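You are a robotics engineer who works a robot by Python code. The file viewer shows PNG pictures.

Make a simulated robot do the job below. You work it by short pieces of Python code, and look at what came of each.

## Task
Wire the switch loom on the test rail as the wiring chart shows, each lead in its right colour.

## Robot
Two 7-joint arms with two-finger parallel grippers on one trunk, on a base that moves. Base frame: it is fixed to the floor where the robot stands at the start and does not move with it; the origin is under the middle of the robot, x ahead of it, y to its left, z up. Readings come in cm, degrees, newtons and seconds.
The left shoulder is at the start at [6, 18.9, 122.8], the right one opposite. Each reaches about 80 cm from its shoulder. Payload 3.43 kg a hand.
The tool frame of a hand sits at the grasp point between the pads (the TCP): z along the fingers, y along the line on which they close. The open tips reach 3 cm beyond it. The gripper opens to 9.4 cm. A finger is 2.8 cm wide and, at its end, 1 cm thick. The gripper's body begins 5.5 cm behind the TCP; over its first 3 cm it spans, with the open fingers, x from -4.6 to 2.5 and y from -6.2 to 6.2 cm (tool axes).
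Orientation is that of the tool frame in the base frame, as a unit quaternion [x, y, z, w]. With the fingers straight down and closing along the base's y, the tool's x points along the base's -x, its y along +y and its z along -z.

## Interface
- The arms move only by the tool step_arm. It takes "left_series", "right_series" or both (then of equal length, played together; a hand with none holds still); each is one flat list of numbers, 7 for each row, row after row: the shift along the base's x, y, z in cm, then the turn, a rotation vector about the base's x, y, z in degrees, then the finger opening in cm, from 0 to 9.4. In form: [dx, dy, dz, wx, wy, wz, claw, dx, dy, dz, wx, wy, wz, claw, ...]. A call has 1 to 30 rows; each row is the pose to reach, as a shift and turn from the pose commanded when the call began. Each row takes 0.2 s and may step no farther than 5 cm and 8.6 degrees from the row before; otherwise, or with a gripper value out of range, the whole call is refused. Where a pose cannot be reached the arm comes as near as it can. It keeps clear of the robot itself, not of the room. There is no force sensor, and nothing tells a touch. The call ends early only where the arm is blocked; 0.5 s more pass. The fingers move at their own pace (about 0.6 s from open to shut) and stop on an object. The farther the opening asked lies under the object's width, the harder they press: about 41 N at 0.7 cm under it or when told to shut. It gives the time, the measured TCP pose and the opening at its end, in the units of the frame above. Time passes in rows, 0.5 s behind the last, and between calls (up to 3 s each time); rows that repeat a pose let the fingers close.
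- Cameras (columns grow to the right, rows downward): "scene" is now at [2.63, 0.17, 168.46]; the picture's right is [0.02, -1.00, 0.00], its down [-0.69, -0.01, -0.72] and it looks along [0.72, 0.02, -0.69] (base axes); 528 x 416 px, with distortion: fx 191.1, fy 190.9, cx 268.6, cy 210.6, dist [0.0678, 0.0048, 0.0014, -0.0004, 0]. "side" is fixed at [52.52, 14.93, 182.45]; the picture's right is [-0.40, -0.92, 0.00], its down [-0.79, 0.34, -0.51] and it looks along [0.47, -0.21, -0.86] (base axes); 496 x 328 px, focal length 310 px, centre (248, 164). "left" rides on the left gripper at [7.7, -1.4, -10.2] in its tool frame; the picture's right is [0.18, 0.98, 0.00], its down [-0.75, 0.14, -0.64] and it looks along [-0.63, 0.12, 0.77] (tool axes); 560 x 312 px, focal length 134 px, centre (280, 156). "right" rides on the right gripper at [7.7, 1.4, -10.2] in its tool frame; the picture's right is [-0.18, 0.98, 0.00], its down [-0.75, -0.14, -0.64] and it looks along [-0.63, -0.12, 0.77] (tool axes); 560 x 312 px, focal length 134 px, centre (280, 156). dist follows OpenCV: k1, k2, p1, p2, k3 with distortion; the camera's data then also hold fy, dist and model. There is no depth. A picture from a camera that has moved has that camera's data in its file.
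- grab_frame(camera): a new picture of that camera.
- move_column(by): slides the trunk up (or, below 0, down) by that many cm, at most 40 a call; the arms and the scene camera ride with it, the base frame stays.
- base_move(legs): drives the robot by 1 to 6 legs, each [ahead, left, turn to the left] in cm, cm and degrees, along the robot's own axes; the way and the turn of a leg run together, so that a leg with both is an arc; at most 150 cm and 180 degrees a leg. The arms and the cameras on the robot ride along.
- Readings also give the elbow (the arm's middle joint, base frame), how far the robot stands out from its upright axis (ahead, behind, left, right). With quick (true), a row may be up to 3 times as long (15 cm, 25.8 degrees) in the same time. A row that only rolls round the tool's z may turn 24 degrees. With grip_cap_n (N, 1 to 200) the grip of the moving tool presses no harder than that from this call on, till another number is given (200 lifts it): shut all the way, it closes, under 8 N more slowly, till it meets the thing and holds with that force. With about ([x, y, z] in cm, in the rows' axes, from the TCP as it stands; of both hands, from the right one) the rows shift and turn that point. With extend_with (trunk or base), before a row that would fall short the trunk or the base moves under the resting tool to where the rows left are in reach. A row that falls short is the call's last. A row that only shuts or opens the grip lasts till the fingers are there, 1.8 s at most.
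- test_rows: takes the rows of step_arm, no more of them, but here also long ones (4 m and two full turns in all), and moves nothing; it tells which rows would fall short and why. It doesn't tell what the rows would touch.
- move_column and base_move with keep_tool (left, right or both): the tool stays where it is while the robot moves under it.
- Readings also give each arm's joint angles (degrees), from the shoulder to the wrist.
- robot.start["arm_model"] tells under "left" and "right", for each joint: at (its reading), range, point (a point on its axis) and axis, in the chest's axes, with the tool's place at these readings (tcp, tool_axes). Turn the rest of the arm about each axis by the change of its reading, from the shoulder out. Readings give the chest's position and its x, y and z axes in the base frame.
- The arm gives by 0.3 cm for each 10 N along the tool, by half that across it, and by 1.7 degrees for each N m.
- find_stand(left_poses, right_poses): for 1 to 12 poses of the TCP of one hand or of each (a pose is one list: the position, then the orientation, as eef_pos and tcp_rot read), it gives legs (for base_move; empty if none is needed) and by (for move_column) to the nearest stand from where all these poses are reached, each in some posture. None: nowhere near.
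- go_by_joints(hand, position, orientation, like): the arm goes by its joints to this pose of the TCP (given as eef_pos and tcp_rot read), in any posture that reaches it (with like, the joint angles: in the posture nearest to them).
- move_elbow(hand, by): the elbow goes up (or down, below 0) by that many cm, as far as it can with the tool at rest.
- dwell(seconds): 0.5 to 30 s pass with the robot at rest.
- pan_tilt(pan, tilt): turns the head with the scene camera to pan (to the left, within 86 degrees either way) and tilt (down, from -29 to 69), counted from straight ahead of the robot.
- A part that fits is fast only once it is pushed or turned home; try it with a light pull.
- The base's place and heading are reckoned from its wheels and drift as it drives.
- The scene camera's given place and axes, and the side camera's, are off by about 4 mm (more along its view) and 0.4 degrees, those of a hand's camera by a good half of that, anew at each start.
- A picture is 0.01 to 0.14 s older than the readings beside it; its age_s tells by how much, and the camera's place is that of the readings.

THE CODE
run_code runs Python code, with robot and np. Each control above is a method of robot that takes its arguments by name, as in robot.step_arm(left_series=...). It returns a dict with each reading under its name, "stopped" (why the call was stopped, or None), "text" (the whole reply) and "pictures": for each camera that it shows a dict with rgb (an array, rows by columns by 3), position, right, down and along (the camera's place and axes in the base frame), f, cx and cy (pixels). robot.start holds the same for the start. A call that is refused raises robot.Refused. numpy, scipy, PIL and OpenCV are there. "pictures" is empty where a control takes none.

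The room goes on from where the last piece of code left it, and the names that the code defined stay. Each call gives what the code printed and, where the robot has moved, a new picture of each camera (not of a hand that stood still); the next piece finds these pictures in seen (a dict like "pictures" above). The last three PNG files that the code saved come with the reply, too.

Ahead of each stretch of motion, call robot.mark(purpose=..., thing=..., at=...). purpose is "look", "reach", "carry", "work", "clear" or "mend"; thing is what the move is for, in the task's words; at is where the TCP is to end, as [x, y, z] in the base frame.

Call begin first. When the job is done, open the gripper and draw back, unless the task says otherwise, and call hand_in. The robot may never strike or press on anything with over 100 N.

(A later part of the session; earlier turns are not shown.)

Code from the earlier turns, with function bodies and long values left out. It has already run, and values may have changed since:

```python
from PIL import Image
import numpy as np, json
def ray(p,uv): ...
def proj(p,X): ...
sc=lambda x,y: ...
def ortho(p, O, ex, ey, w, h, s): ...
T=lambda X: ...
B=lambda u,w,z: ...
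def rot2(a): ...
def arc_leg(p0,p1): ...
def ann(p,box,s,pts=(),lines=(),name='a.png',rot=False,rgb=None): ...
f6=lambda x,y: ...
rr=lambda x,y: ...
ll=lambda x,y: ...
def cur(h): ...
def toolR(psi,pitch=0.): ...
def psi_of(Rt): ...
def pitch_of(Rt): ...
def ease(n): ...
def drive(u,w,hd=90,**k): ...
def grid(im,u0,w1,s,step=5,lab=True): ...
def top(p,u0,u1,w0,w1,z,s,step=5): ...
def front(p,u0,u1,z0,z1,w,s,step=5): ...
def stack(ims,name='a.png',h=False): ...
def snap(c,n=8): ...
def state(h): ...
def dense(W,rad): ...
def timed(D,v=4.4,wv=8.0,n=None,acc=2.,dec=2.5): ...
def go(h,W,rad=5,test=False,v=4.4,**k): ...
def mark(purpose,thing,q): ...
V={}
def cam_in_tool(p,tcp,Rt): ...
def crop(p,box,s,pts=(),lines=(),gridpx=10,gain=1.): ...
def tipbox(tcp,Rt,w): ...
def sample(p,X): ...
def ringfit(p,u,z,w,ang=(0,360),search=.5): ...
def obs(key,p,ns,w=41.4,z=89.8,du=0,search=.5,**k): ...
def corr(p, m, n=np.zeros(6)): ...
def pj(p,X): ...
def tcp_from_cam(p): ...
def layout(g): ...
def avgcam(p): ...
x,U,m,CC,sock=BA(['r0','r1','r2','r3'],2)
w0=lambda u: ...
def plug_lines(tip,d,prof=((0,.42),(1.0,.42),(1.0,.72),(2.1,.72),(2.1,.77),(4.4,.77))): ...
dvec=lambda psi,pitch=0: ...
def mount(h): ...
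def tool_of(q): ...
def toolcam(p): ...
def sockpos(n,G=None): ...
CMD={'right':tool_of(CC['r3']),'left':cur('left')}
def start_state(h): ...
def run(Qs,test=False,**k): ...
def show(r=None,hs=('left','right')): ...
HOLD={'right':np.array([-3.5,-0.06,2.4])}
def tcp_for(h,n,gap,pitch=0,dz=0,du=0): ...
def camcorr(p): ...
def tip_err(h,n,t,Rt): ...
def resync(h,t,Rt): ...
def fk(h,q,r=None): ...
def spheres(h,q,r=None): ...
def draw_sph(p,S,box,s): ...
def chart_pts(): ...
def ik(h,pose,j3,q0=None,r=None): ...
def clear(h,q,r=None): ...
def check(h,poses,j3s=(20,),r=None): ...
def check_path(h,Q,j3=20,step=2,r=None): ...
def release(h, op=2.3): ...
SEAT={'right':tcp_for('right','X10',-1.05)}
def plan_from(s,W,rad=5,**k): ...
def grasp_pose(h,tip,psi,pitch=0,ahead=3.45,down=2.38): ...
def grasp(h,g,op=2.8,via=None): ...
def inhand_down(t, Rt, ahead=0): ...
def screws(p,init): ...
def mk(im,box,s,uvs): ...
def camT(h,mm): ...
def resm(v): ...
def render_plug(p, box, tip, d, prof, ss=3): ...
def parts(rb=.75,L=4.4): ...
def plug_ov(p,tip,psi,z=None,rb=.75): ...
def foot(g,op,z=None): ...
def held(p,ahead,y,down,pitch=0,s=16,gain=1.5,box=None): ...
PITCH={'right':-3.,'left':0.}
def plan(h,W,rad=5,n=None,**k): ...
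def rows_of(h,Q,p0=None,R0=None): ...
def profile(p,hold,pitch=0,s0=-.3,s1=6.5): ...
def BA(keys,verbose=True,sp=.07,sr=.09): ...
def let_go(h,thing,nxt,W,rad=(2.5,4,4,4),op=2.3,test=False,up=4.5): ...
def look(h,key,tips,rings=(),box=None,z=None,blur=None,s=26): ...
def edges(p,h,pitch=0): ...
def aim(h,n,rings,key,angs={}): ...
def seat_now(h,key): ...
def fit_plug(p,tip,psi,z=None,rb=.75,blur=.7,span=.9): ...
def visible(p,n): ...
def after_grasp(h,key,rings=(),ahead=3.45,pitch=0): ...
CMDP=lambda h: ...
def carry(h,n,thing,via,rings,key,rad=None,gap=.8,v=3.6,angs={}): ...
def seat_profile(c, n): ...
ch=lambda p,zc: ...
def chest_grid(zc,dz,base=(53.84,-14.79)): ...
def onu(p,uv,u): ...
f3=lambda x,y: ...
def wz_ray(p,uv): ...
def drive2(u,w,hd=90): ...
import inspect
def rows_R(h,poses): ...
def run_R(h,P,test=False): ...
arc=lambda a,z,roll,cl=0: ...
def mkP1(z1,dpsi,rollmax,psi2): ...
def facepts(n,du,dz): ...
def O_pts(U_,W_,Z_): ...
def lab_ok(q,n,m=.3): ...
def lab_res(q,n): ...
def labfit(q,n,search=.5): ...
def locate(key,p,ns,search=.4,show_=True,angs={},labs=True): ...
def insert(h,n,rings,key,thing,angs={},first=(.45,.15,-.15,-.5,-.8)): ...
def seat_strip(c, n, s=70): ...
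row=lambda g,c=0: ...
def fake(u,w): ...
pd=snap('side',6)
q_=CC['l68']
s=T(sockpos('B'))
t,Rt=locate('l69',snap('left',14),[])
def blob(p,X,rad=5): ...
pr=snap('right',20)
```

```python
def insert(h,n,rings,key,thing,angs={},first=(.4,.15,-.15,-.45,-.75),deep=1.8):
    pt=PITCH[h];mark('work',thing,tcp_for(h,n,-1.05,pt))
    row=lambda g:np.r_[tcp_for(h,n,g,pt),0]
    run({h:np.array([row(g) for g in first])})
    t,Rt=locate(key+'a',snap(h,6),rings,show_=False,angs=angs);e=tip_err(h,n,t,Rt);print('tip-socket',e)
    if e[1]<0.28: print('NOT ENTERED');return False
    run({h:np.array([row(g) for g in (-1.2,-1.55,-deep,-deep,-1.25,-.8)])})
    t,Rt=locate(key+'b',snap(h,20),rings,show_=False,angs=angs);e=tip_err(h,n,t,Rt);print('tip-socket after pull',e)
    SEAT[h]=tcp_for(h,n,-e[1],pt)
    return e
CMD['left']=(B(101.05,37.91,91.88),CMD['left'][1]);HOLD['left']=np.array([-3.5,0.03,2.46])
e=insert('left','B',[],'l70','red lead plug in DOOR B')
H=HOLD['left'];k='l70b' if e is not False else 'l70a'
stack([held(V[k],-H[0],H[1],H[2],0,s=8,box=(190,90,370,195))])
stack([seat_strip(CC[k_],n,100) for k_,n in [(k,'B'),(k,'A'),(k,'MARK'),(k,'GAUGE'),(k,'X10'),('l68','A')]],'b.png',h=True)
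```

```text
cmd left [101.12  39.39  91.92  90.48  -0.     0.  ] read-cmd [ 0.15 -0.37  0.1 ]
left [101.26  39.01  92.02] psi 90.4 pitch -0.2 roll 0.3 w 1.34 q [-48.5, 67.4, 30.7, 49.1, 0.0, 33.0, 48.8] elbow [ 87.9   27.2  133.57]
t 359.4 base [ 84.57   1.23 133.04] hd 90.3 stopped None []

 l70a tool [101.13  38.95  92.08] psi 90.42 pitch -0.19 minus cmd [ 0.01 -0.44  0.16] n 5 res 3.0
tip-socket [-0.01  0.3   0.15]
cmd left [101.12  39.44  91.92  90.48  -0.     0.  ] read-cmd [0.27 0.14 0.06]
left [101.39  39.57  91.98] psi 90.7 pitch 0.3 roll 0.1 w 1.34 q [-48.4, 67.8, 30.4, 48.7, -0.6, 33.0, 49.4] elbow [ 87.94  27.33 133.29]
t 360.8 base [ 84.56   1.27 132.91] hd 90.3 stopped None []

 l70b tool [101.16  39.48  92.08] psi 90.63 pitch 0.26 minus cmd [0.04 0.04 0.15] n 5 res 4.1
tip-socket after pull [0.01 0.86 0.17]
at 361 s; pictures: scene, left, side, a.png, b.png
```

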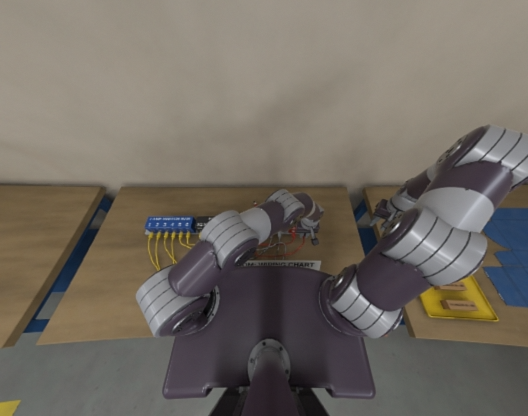

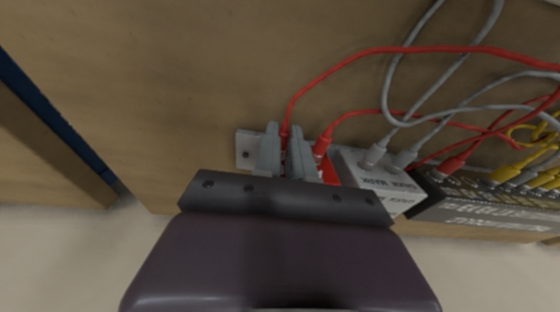

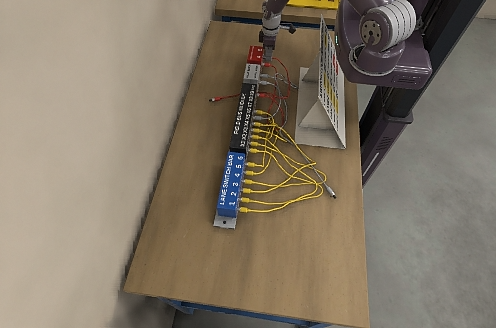

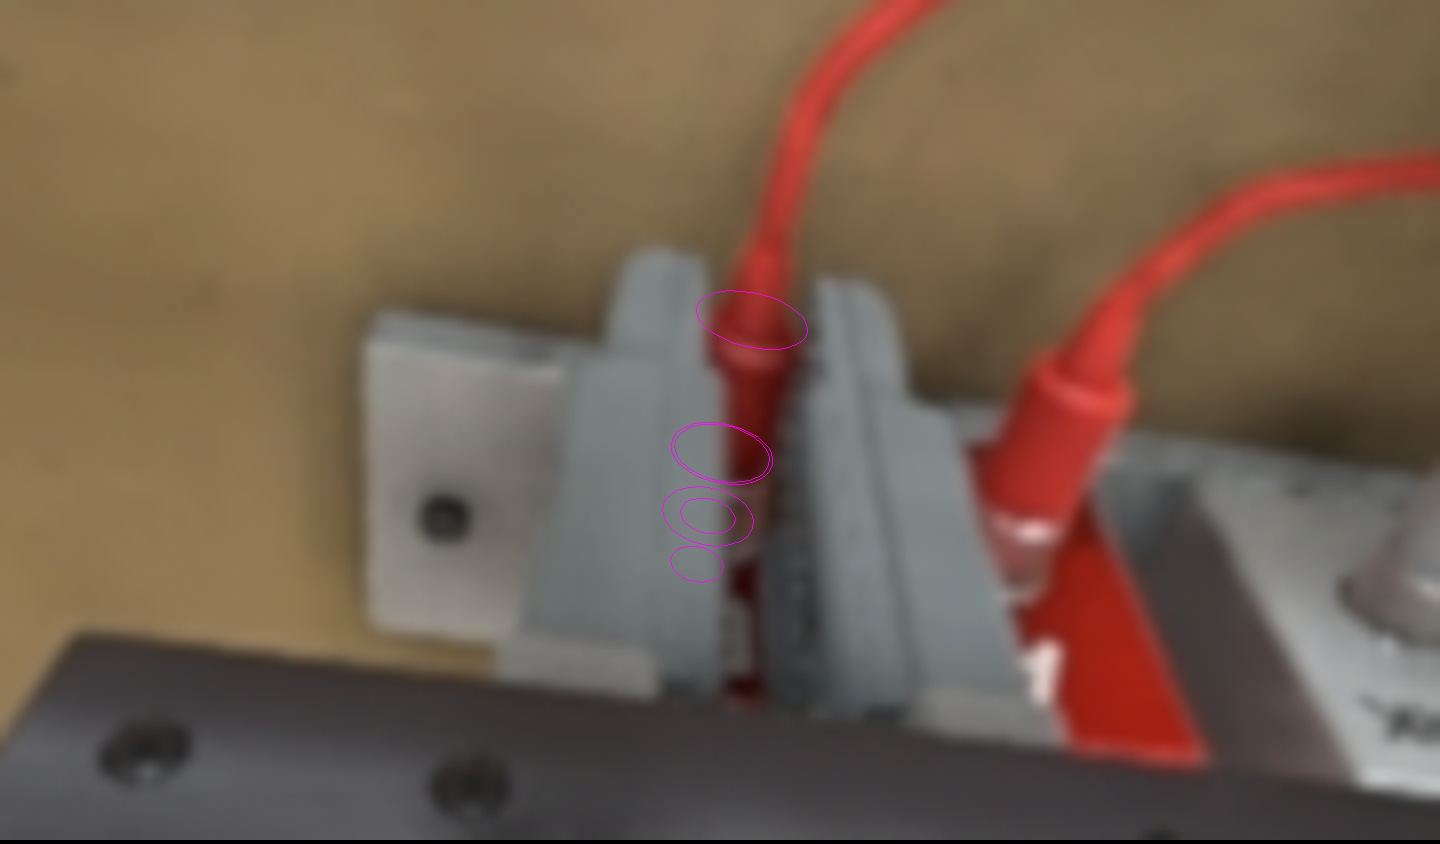

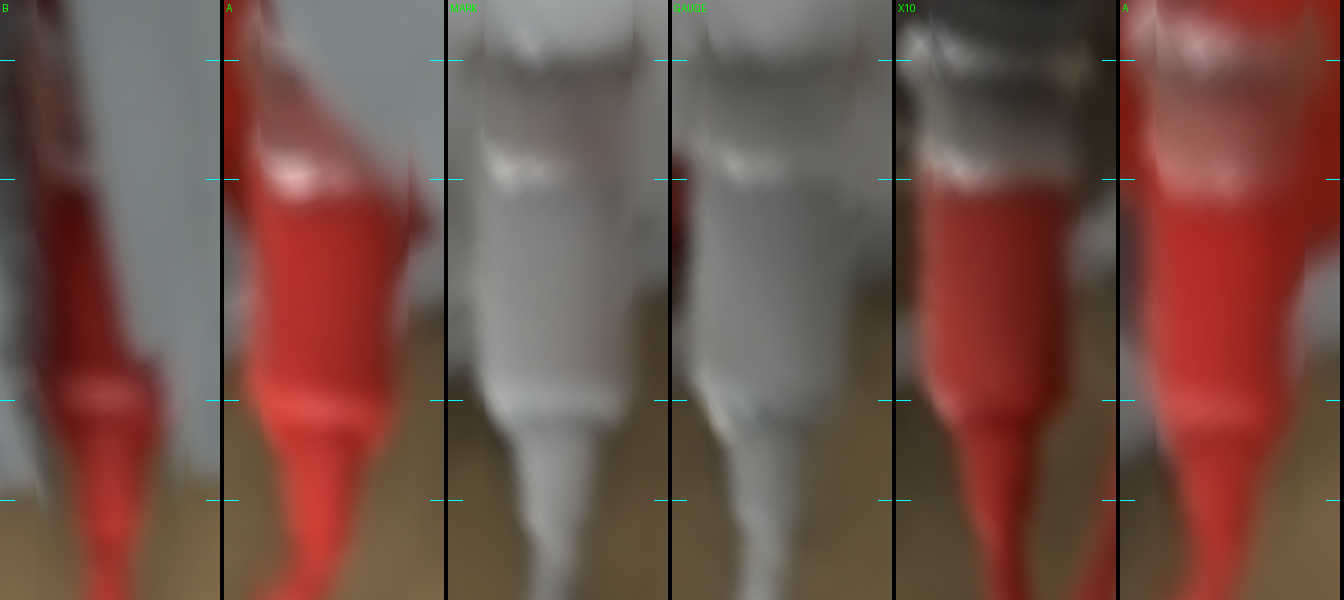

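```python
S1=[(k,'A') for k in ['r13b','r26','r27b','r31b','r36b','l20','l21b','l68']]
S2=[('r9','X10'),('r26','X10'),('r27b','X10'),('r31b','X10'),('r36b','X10'),('l20','X10'),('l21b','X10'),('l68','X10')]
stack([seat_strip(CC[k],n,80) for k,n in S1],'a.png',h=True)
stack([seat_strip(CC[k],n,80) for k,n in S2],'b.png',h=True)
for k in ['r8','r9','r13a','r13b','r17b','r21b','r27b','r31b','r36b']: print(k,T(tool_of(CC[k])[0]))
```

```text
r8 [78.44 39.48 91.99]
r9 [78.49 39.45 91.87]
r13a [96.35 39.31 91.96]
r13b [96.35 39.86 91.98]
r17b [60.45 39.21 92.  ]
r21b [69.42 39.28 91.99]
r27b [89.49 39.7  92.04]
r31b [66.48 39.31 91.89]
r36b [63.49 39.43 91.96]
at 361 s; pictures: a.png, b.png
```

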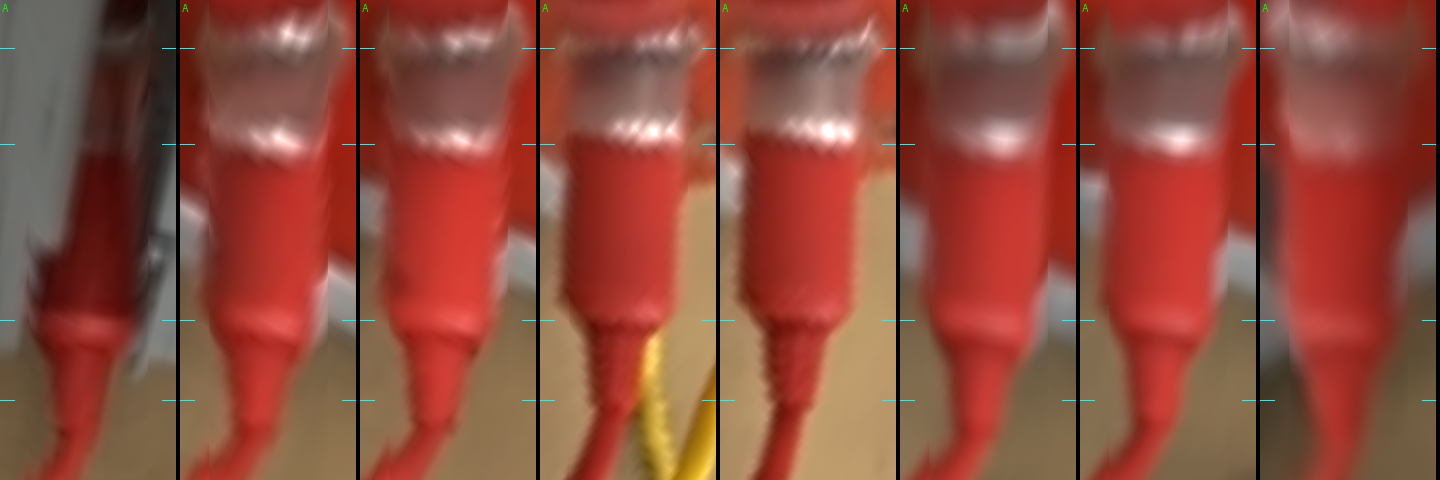

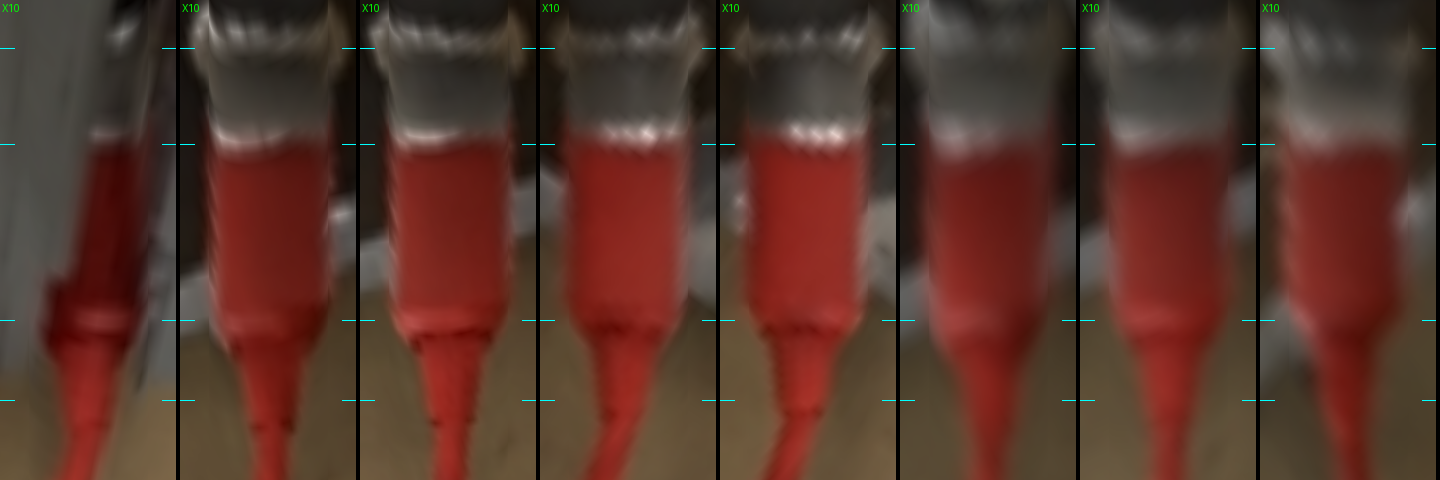

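```python
t,Rt=tool_of(CC['l70b']);t2=tool_of(camcorr(V['l70b']))[0];print(T(t),T(t2))
s=start_state('left');SEAT['left']=np.r_[s[0]+.05,s[1]+.15,s[2]+.05,s[3],s[4]];Q0=release('left',2.6)
mark('clear','red lead plug in DOOR B',Q0[-1]+[0,0,5.5,0,0,0]);run({'left':Q0})
t,Rt=locate('l71',snap('left',40),[],show_=False)
stack([seat_strip(CC[k_],n,100) for k_,n in [('l71','B'),('l71','A'),('l71','MARK'),('l71','GAUGE'),('l62','L1'),('l62','L3')]],'b.png',h=True)
stack([top(CC['l71'],83,107,35,44,90.2,55,1)])
```

```text
[101.16  39.48  92.08] [101.31  39.53  91.89]
cmd left [101.17  39.59  91.97  90.48   0.     2.6 ] read-cmd [ 0.15 -0.02 -0.09]
left [101.32  39.57  91.88] psi 90.7 pitch 0.3 roll 0.2 w 2.66 q [-48.4, 68.2, 30.0, 48.3, -0.7, 33.4, 49.5] elbow [ 88.13  27.44 133.24]
t 361.8 base [ 84.58   1.23 132.92] hd 90.3 stopped None []

 l71 tool [101.33  39.5   92.03] psi 90.69 pitch 0.18 minus cmd [ 0.17 -0.09  0.06] n 5 res 3.5
at 362 s; pictures: scene, left, side, b.png, a.png
```

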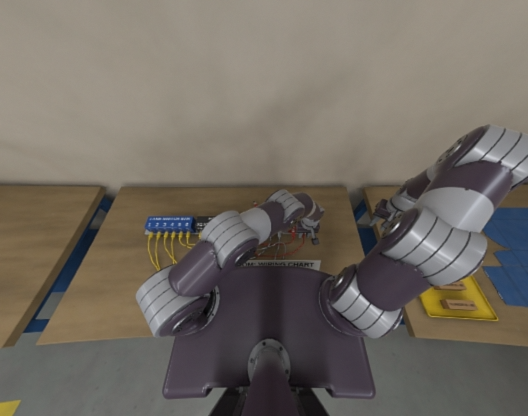

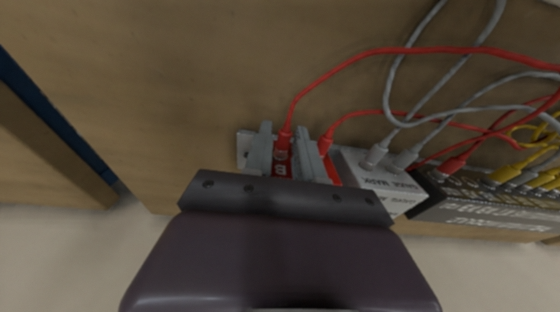

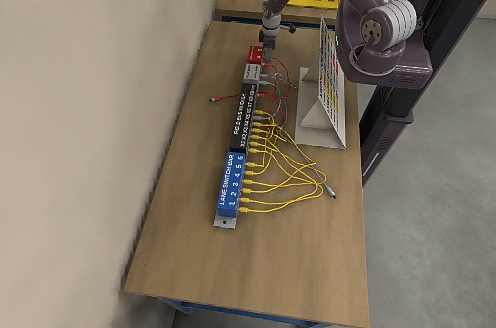

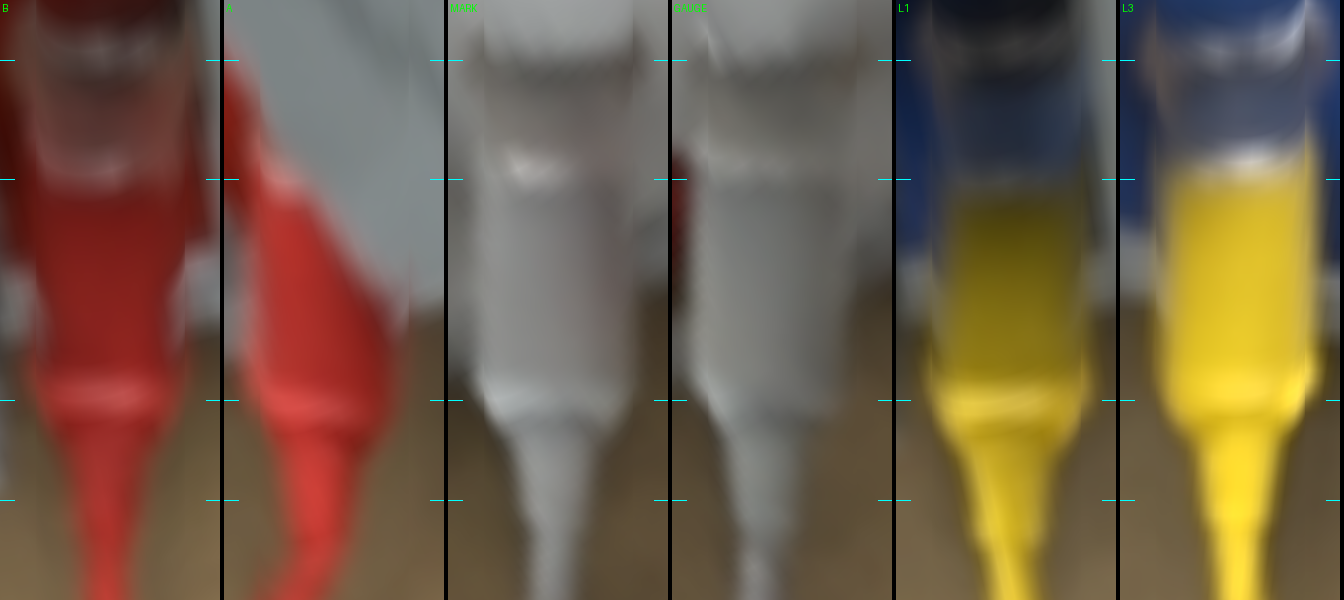

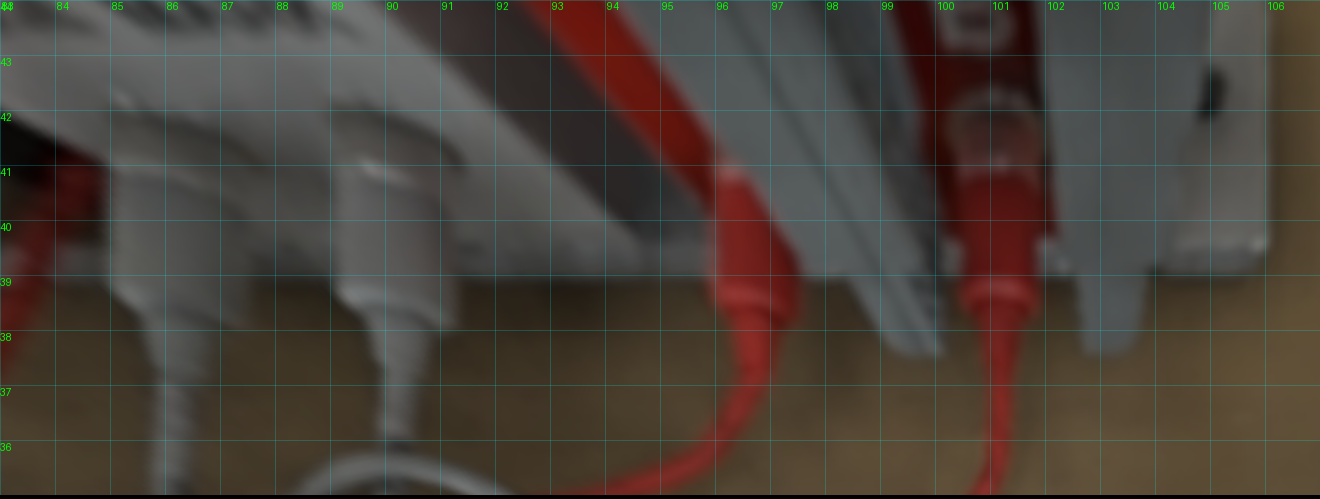

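```python
s=start_state('left')
Q=plan('left',[(s[0],s[1]-.3,s[2]+5.5),(97,43,101,95,0,2.8),(80.5,54.5,100.5,112),(77.9,57,95.5,115,0,2.8)],[2.5,4,3],wv=8.3);check_path('left',Q,20,3)
mark('reach','red lead second plug',Q[-1]);r=run({'left':Q})
if not r['stopped']:
    o=look('left','l72',[((76,61),115)])
```

```text
clear/err [(10.3, 23, 0.0), (12.2, 23, 0.0), (20.2, 23, 0.0), (20.1, 12, 0.0), (19.7, 12, 0.0)]
cmd left [ 77.9  57.   95.5 115.    0.    2.8] read-cmd [ 0.25 -0.28 -0.07]
left [78.15 56.72 95.43] psi 114.8 pitch 0.2 roll 0.4 w 2.84 q [-14.4, 68.7, 25.1, 45.6, -0.4, 40.5, 39.3] elbow [ 73.21  36.7  134.12]
t 364.5 base [ 84.57   1.24 132.97] hd 90.3 stopped None []
tool [78.13 56.81 95.4 ] minus cmd [ 0.23 -0.19 -0.1 ]
plug tip [76.07 61.11] psi 114.3 cost 0.140
at 364 s; pictures: scene, left, side, a.png
```

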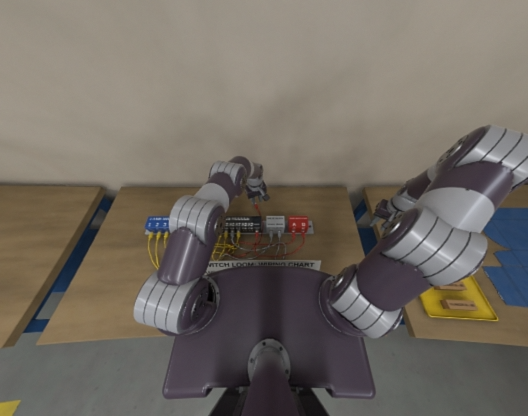

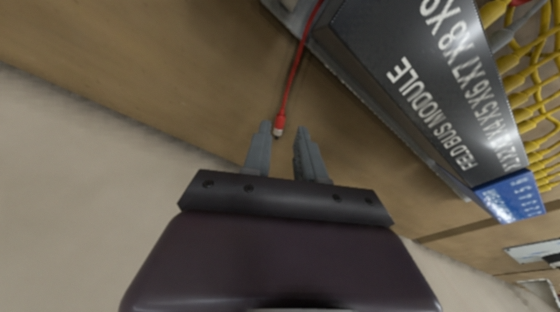

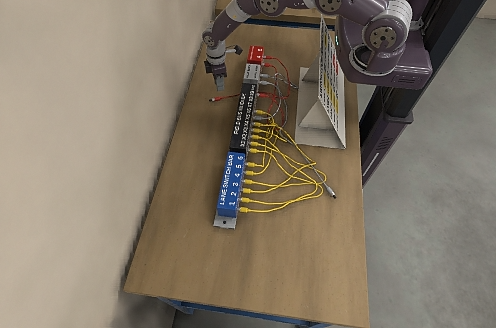

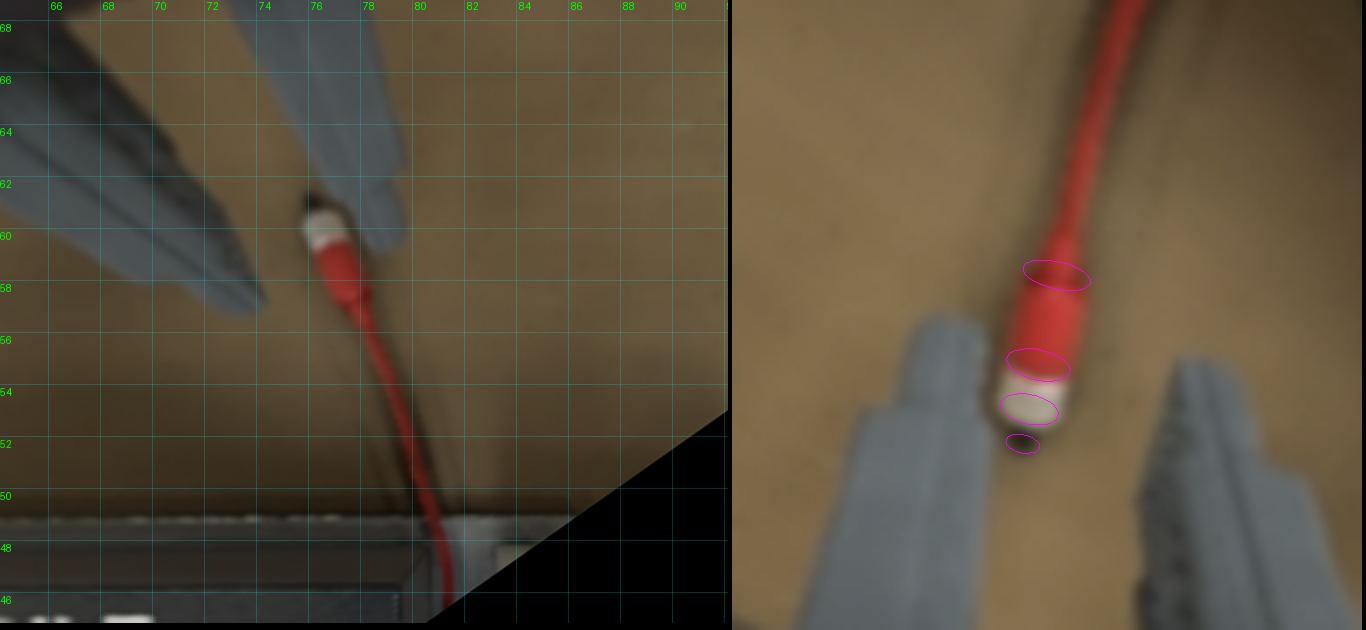

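```python
g=grasp_pose('left',*o[0],0,3.42,2.36);print(g)
mark('reach','red lead second plug',g);r=grasp('left',g,2.7)
t,Rt=after_grasp('left','l73')
if 1.28<r['left_gripper_width']<1.45:
    HOLD['left']=HOLD['left']+[-.07,0,.08]
    res=carry('left','X8','red lead second plug to X8',[(78,54,104,110,0,0),(74,37,113,95,0,0),(72.5,36,101,90.5,0,0)],['X9'],'l74',rad=[5,5,3,1.2],v=3.8)
    Image.fromarray(V['l74']['rgb']).resize((1400,780),Image.LANCZOS).save('b.png')
```

```text
[ 77.51  58.01  88.17 114.34   0.  ]
7 rows
cmd left [ 77.51  58.01  88.17 114.34   0.     0.  ] read-cmd [-0.04 -0.08  0.15]
left [77.47 57.93 88.32] psi 114.3 pitch 0.2 roll 0.3 w 1.35 q [-13.3, 88.9, 15.8, 31.5, -0.4, 43.7, 37.7] elbow [ 72.58  36.96 125.7 ]
t 366.4 base [ 84.57   1.24 132.97] hd 90.3 stopped None []
tool [77.42 58.02 88.22] minus cmd [-0.09  0.01  0.04]
down 2.3968798156450193
edges: nut/body 2.34 rear 4.10
17 rows
clear/err [(14.8, 13, 0.0), (21.3, 12, 0.0), (18.6, 23, 0.0), (12.3, 23, 0.0), (4.6, 23, 0.0), (8.6, 23, 0.0), (9.1, 23, 0.0)]
TEST every row is in reach
cmd left [72.56 37.58 91.94 90.48  0.    0.  ] read-cmd [-0.04 -0.09  0.04]
left [72.52 37.49 91.98] psi 90.5 pitch 0.2 roll 0.0 w 1.35 q [-13.0, 39.4, 57.9, 78.9, -1.5, 3.6, 14.8] elbow [ 71.16  32.31 139.38]
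t 370.2 base [ 84.57   1.24 132.59] hd 90.3 stopped None []
   X9 [ 0.15 -0.22] 0.67; lab L4 [-0.02 -0.23] 0.91; lab L5 [-0.02 -0.23] 0.93; lab L6 [-0.   -0.21] 0.93; lab X1 [ 0.   -0.21] 0.94; lab X2 [-0.   -0.22] 0.94; lab GAUGE [ 0.27 -0.28] 0.90; lab MARK [ 0.27 -0.27] 0.95;
 l74 tool [72.44 37.63 92.12] psi 90.58 pitch 0.15 minus cmd [-0.12  0.05  0.18] n 7 res 0.9
tip-socket [-0.12 -0.74  0.19]
edges: nut/body 2.30 rear 4.15
at 370 s; pictures: scene, left, side, a.png, b.png
```

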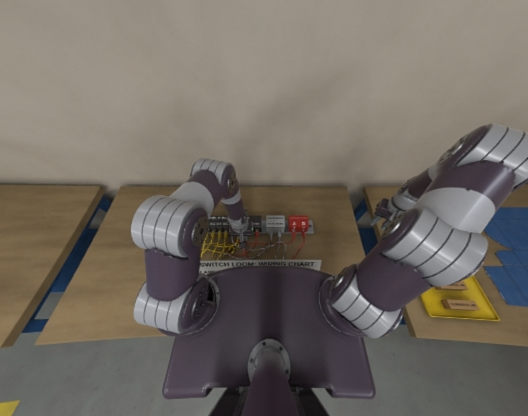

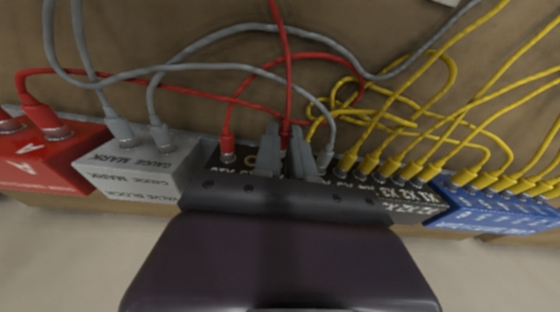

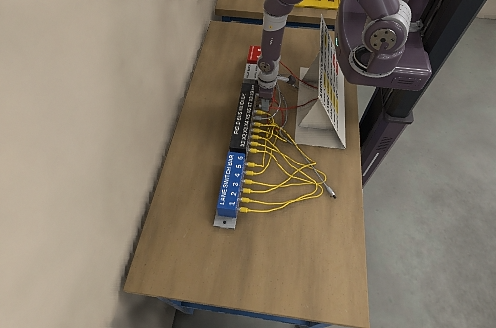

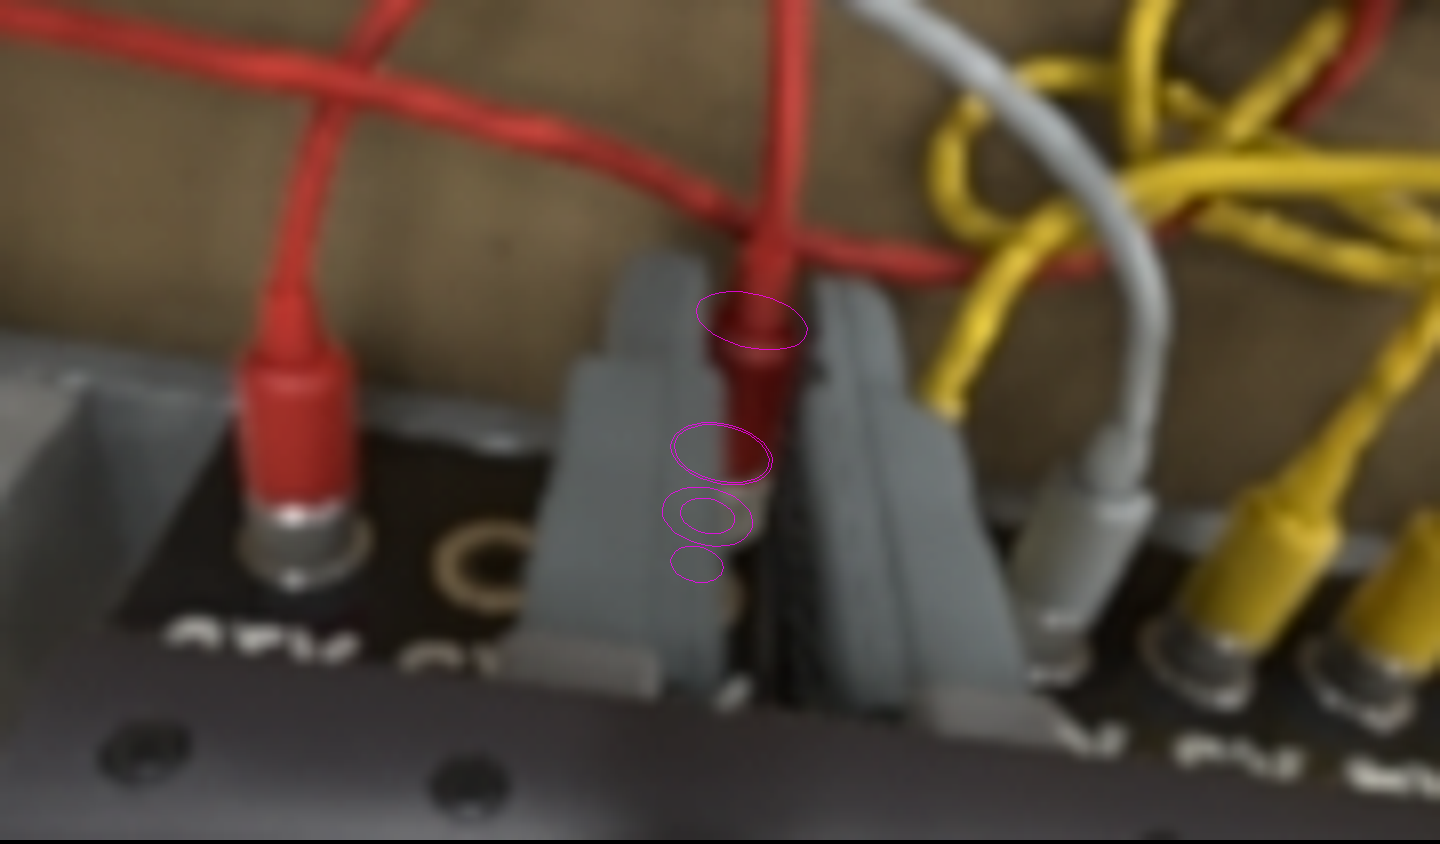

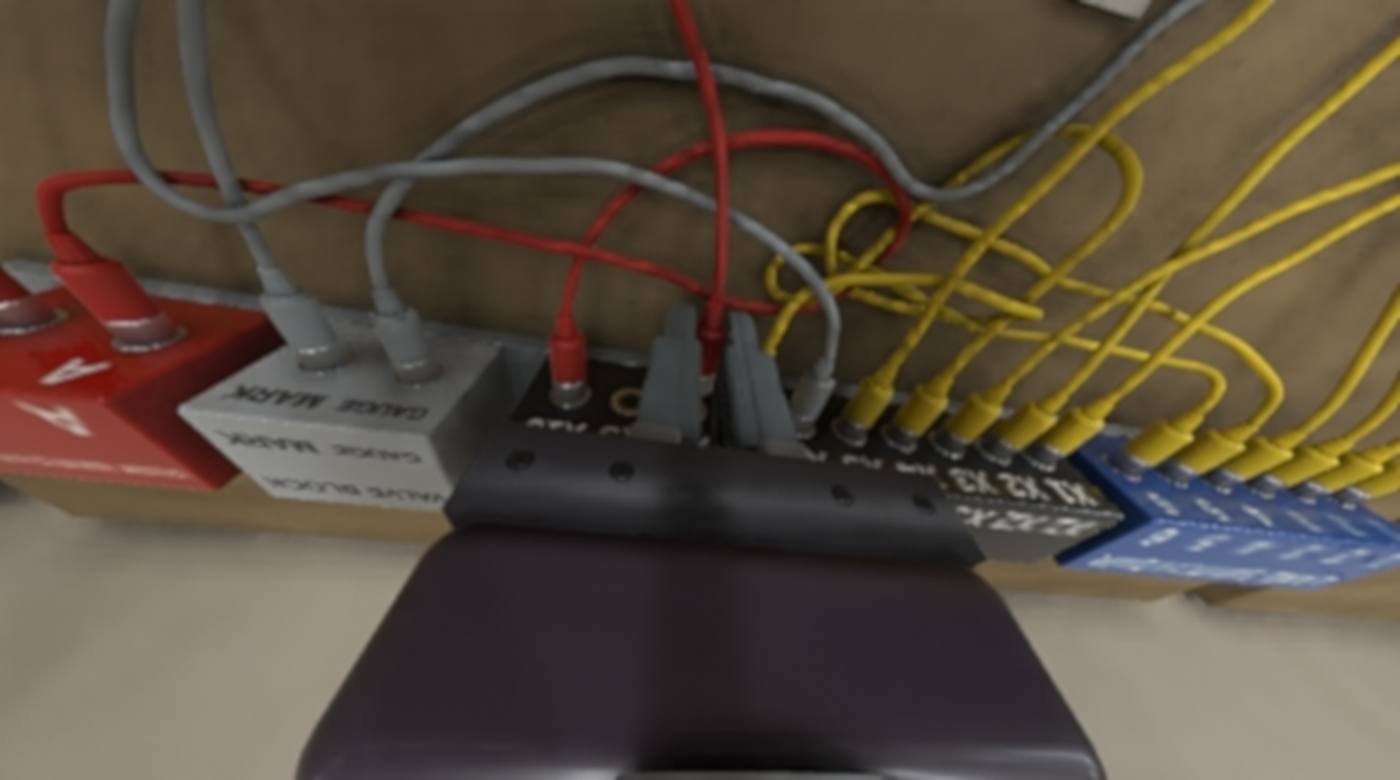

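```python
HOLD['left']=np.array([-3.53,0.03,2.57])
e=insert('left','X8',['X9'],'l75','red lead plug in X8',angs={'X9':(-70,80)})
H=HOLD['left'];k='l75b' if e is not False else 'l75a'
stack([held(V[k],-H[0],H[1],H[2],0,s=8,box=(190,90,370,195))])
stack([seat_strip(CC[k_],n,90) for k_,n in [(k,'X8'),(k,'X10'),(k,'X6'),(k,'X5'),(k,'X4'),(k,'X3'),(k,'X2')]],'b.png',h=True)
```

```text
cmd left [72.55 39.12 92.03 90.48  0.    0.  ] read-cmd [ 0.16 -0.4   0.02]
left [72.71 38.72 92.05] psi 90.5 pitch -0.3 roll 0.2 w 1.35 q [-12.6, 41.3, 56.0, 76.7, -0.3, 6.2, 13.3] elbow [ 71.15  32.93 138.91]
t 371.5 base [ 84.57   1.23 132.66] hd 90.3 stopped None []

 l75a tool [72.59 38.81 92.02] psi 90.59 pitch -0.21 minus cmd [ 0.04 -0.31 -0.01] n 8 res 1.1
tip-socket [ 0.02  0.43 -0.03]
cmd left [72.55 39.17 92.03 90.48  0.    0.  ] read-cmd [ 0.07  0.12 -0.03]
left [72.62 39.29 92.  ] psi 90.6 pitch 0.2 roll 0.0 w 1.35 q [-12.5, 41.3, 55.8, 76.5, -0.6, 6.0, 13.4] elbow [ 71.21  33.01 138.88]
t 372.9 base [ 84.57   1.26 132.49] hd 90.3 stopped None []

 l75b tool [72.58 39.39 92.  ] psi 90.62 pitch 0.18 minus cmd [ 0.03  0.22 -0.04] n 9 res 1.8
tip-socket after pull [ 0.01  1.03 -0.03]
at 373 s; pictures: scene, left, side, a.png, b.png
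```

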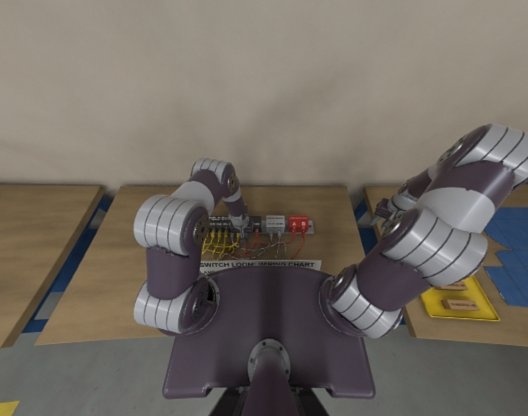

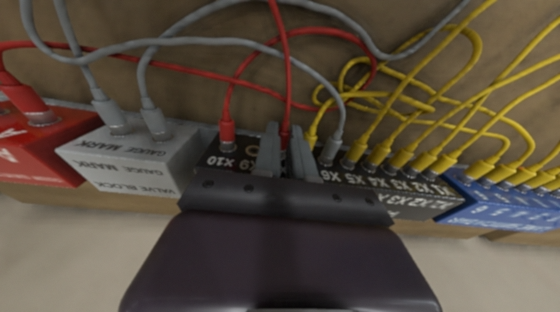

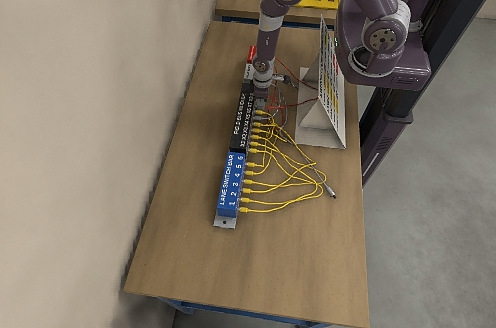

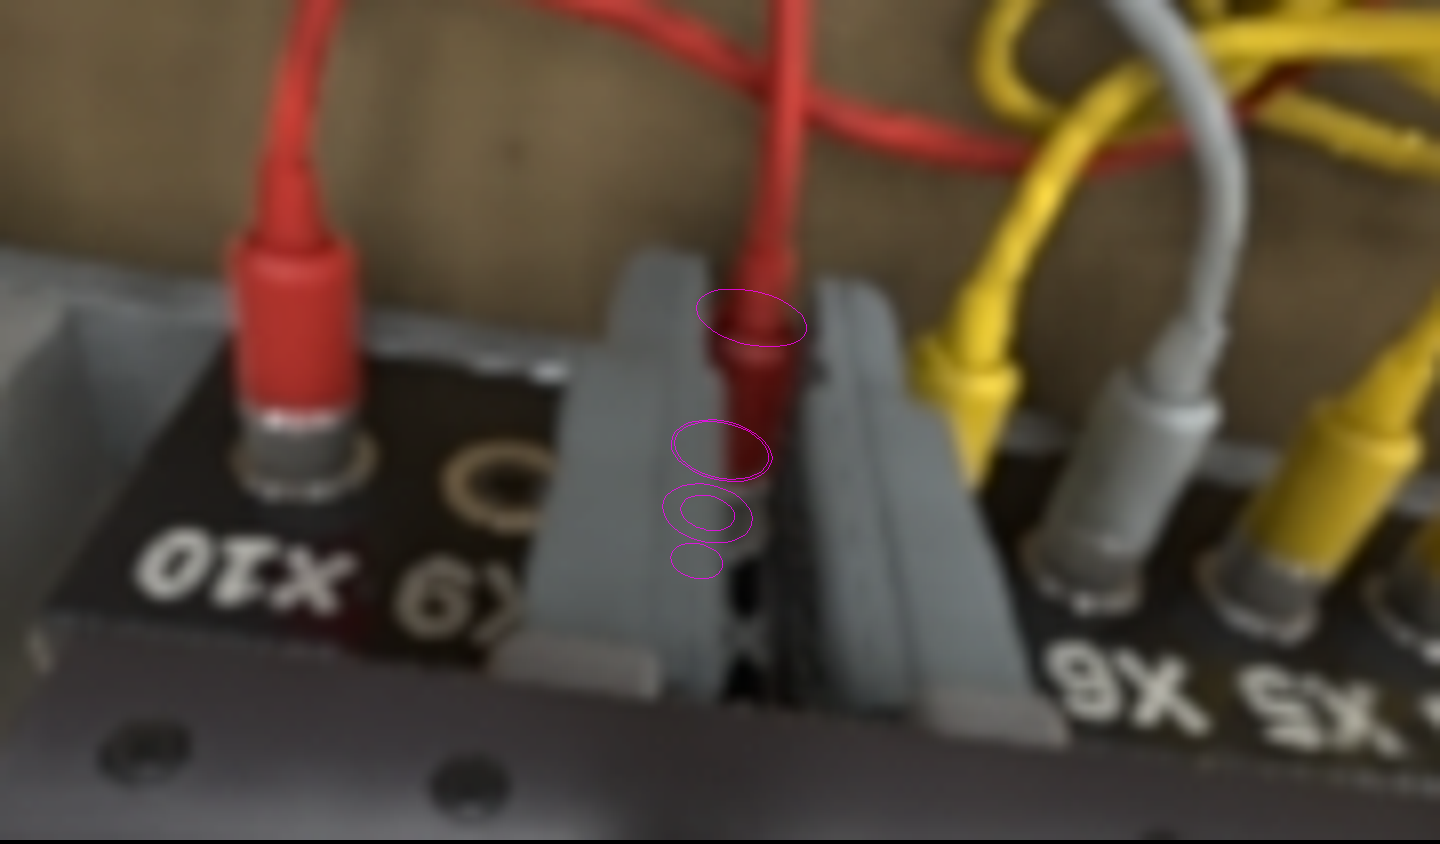

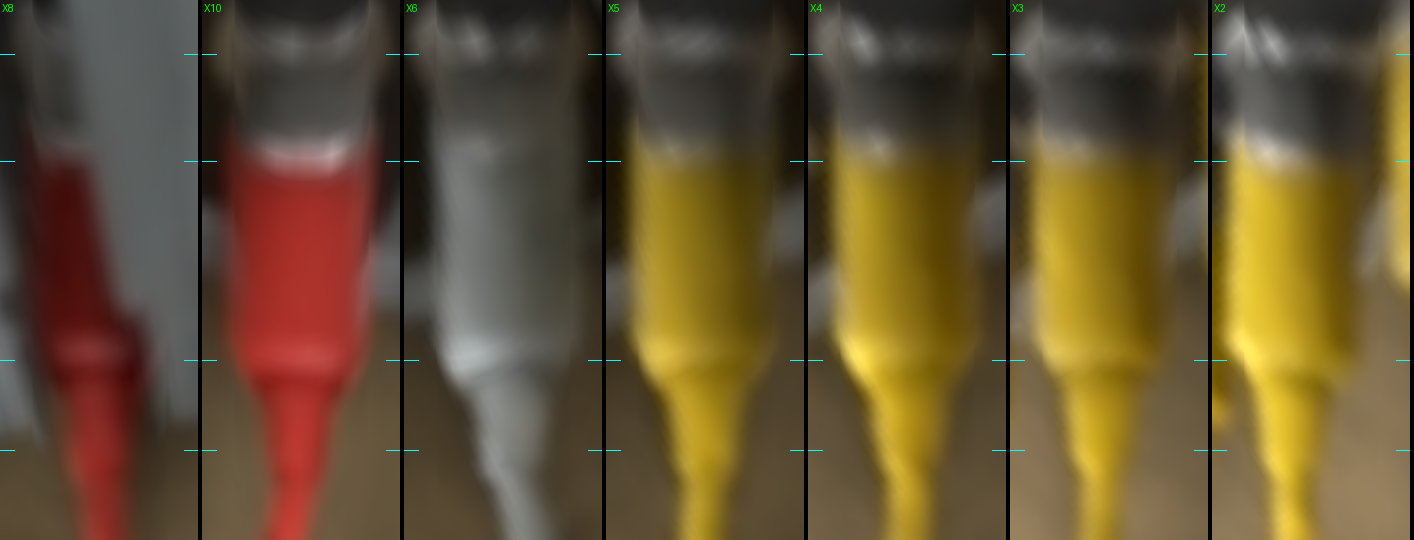

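```python
pd=snap('side',20);stack([top(pd,28,80,4,44,85.9,26)],'b.png')
seat_now('left','l75b');Q0=release('left',2.05);s=Q0[-1]
Q=plan_from(s,[(s[0],s[1]-.3,s[2]+5.5),(66,38.5,101.5,94,0,2.3),(46,34,102,125,0,2.8),(42.5,17,101,200,0,3),(41.8,12.5,95.5,217,0,3)],[2.5,4,7,3],wv=8.3);print(len(Q))
check_path('left',Q,25,2)
tt=run({'left':np.vstack([Q0,Q])},test=True)
if 'every row' in tt['text']:
    mark('clear','red lead plug in X8',Q0[-1]+[0,0,5.5,0,0,0]);run({'left':Q0})
    mark('reach','grey lead second plug',Q[-1]);r=run({'left':Q})
    if not r['stopped']: o=look('left','l76',[((38.4,9.9),217)])
```

```text
21
clear/err [(10.1, 23, 0.0), (7.3, 23, 0.0), (6.3, 23, 0.0), (5.5, 23, 0.0), (6.2, 23, 0.0), (5.9, 23, 0.0), (5.4, 23, 0.0), (5.6, 23, 0.01), (6.8, 23, 0.0), (8.7, 23, 0.0), (9.6, 23, 0.0), (9.6, 23, 0.0)]
TEST every row is in reach
cmd left [72.58 39.39 92.   90.48  0.    2.05] read-cmd [ 0.06 -0.07 -0.2 ]
left [72.63 39.32 91.8 ] psi 90.7 pitch 0.1 roll 0.1 w 2.04 q [-12.5, 41.7, 55.7, 76.1, -1.0, 6.2, 13.9] elbow [ 71.31  32.56 138.86]
t 373.8 base [ 84.57   1.23 132.54] hd 90.3 stopped None []
cmd left [ 41.8  12.5  95.5 217.    0.    3. ] read-cmd [0.21 0.09 0.01]
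left [42.01 12.59 95.51] psi -143.0 pitch 0.1 roll -0.2 w 2.89 q [78.1, 27.7, 63.1, 94.6, -0.1, -5.7, 48.7] elbow [ 42.96  12.18 143.62]
t 379.0 base [ 84.57   1.24 132.93] hd 90.3 stopped None []
tool [41.94 12.54 95.43] minus cmd [ 0.14  0.04 -0.07]
plug tip [39.09  9.24] psi 219.6 cost 0.117
at 379 s; pictures: scene, left, side, b.png, a.png
```

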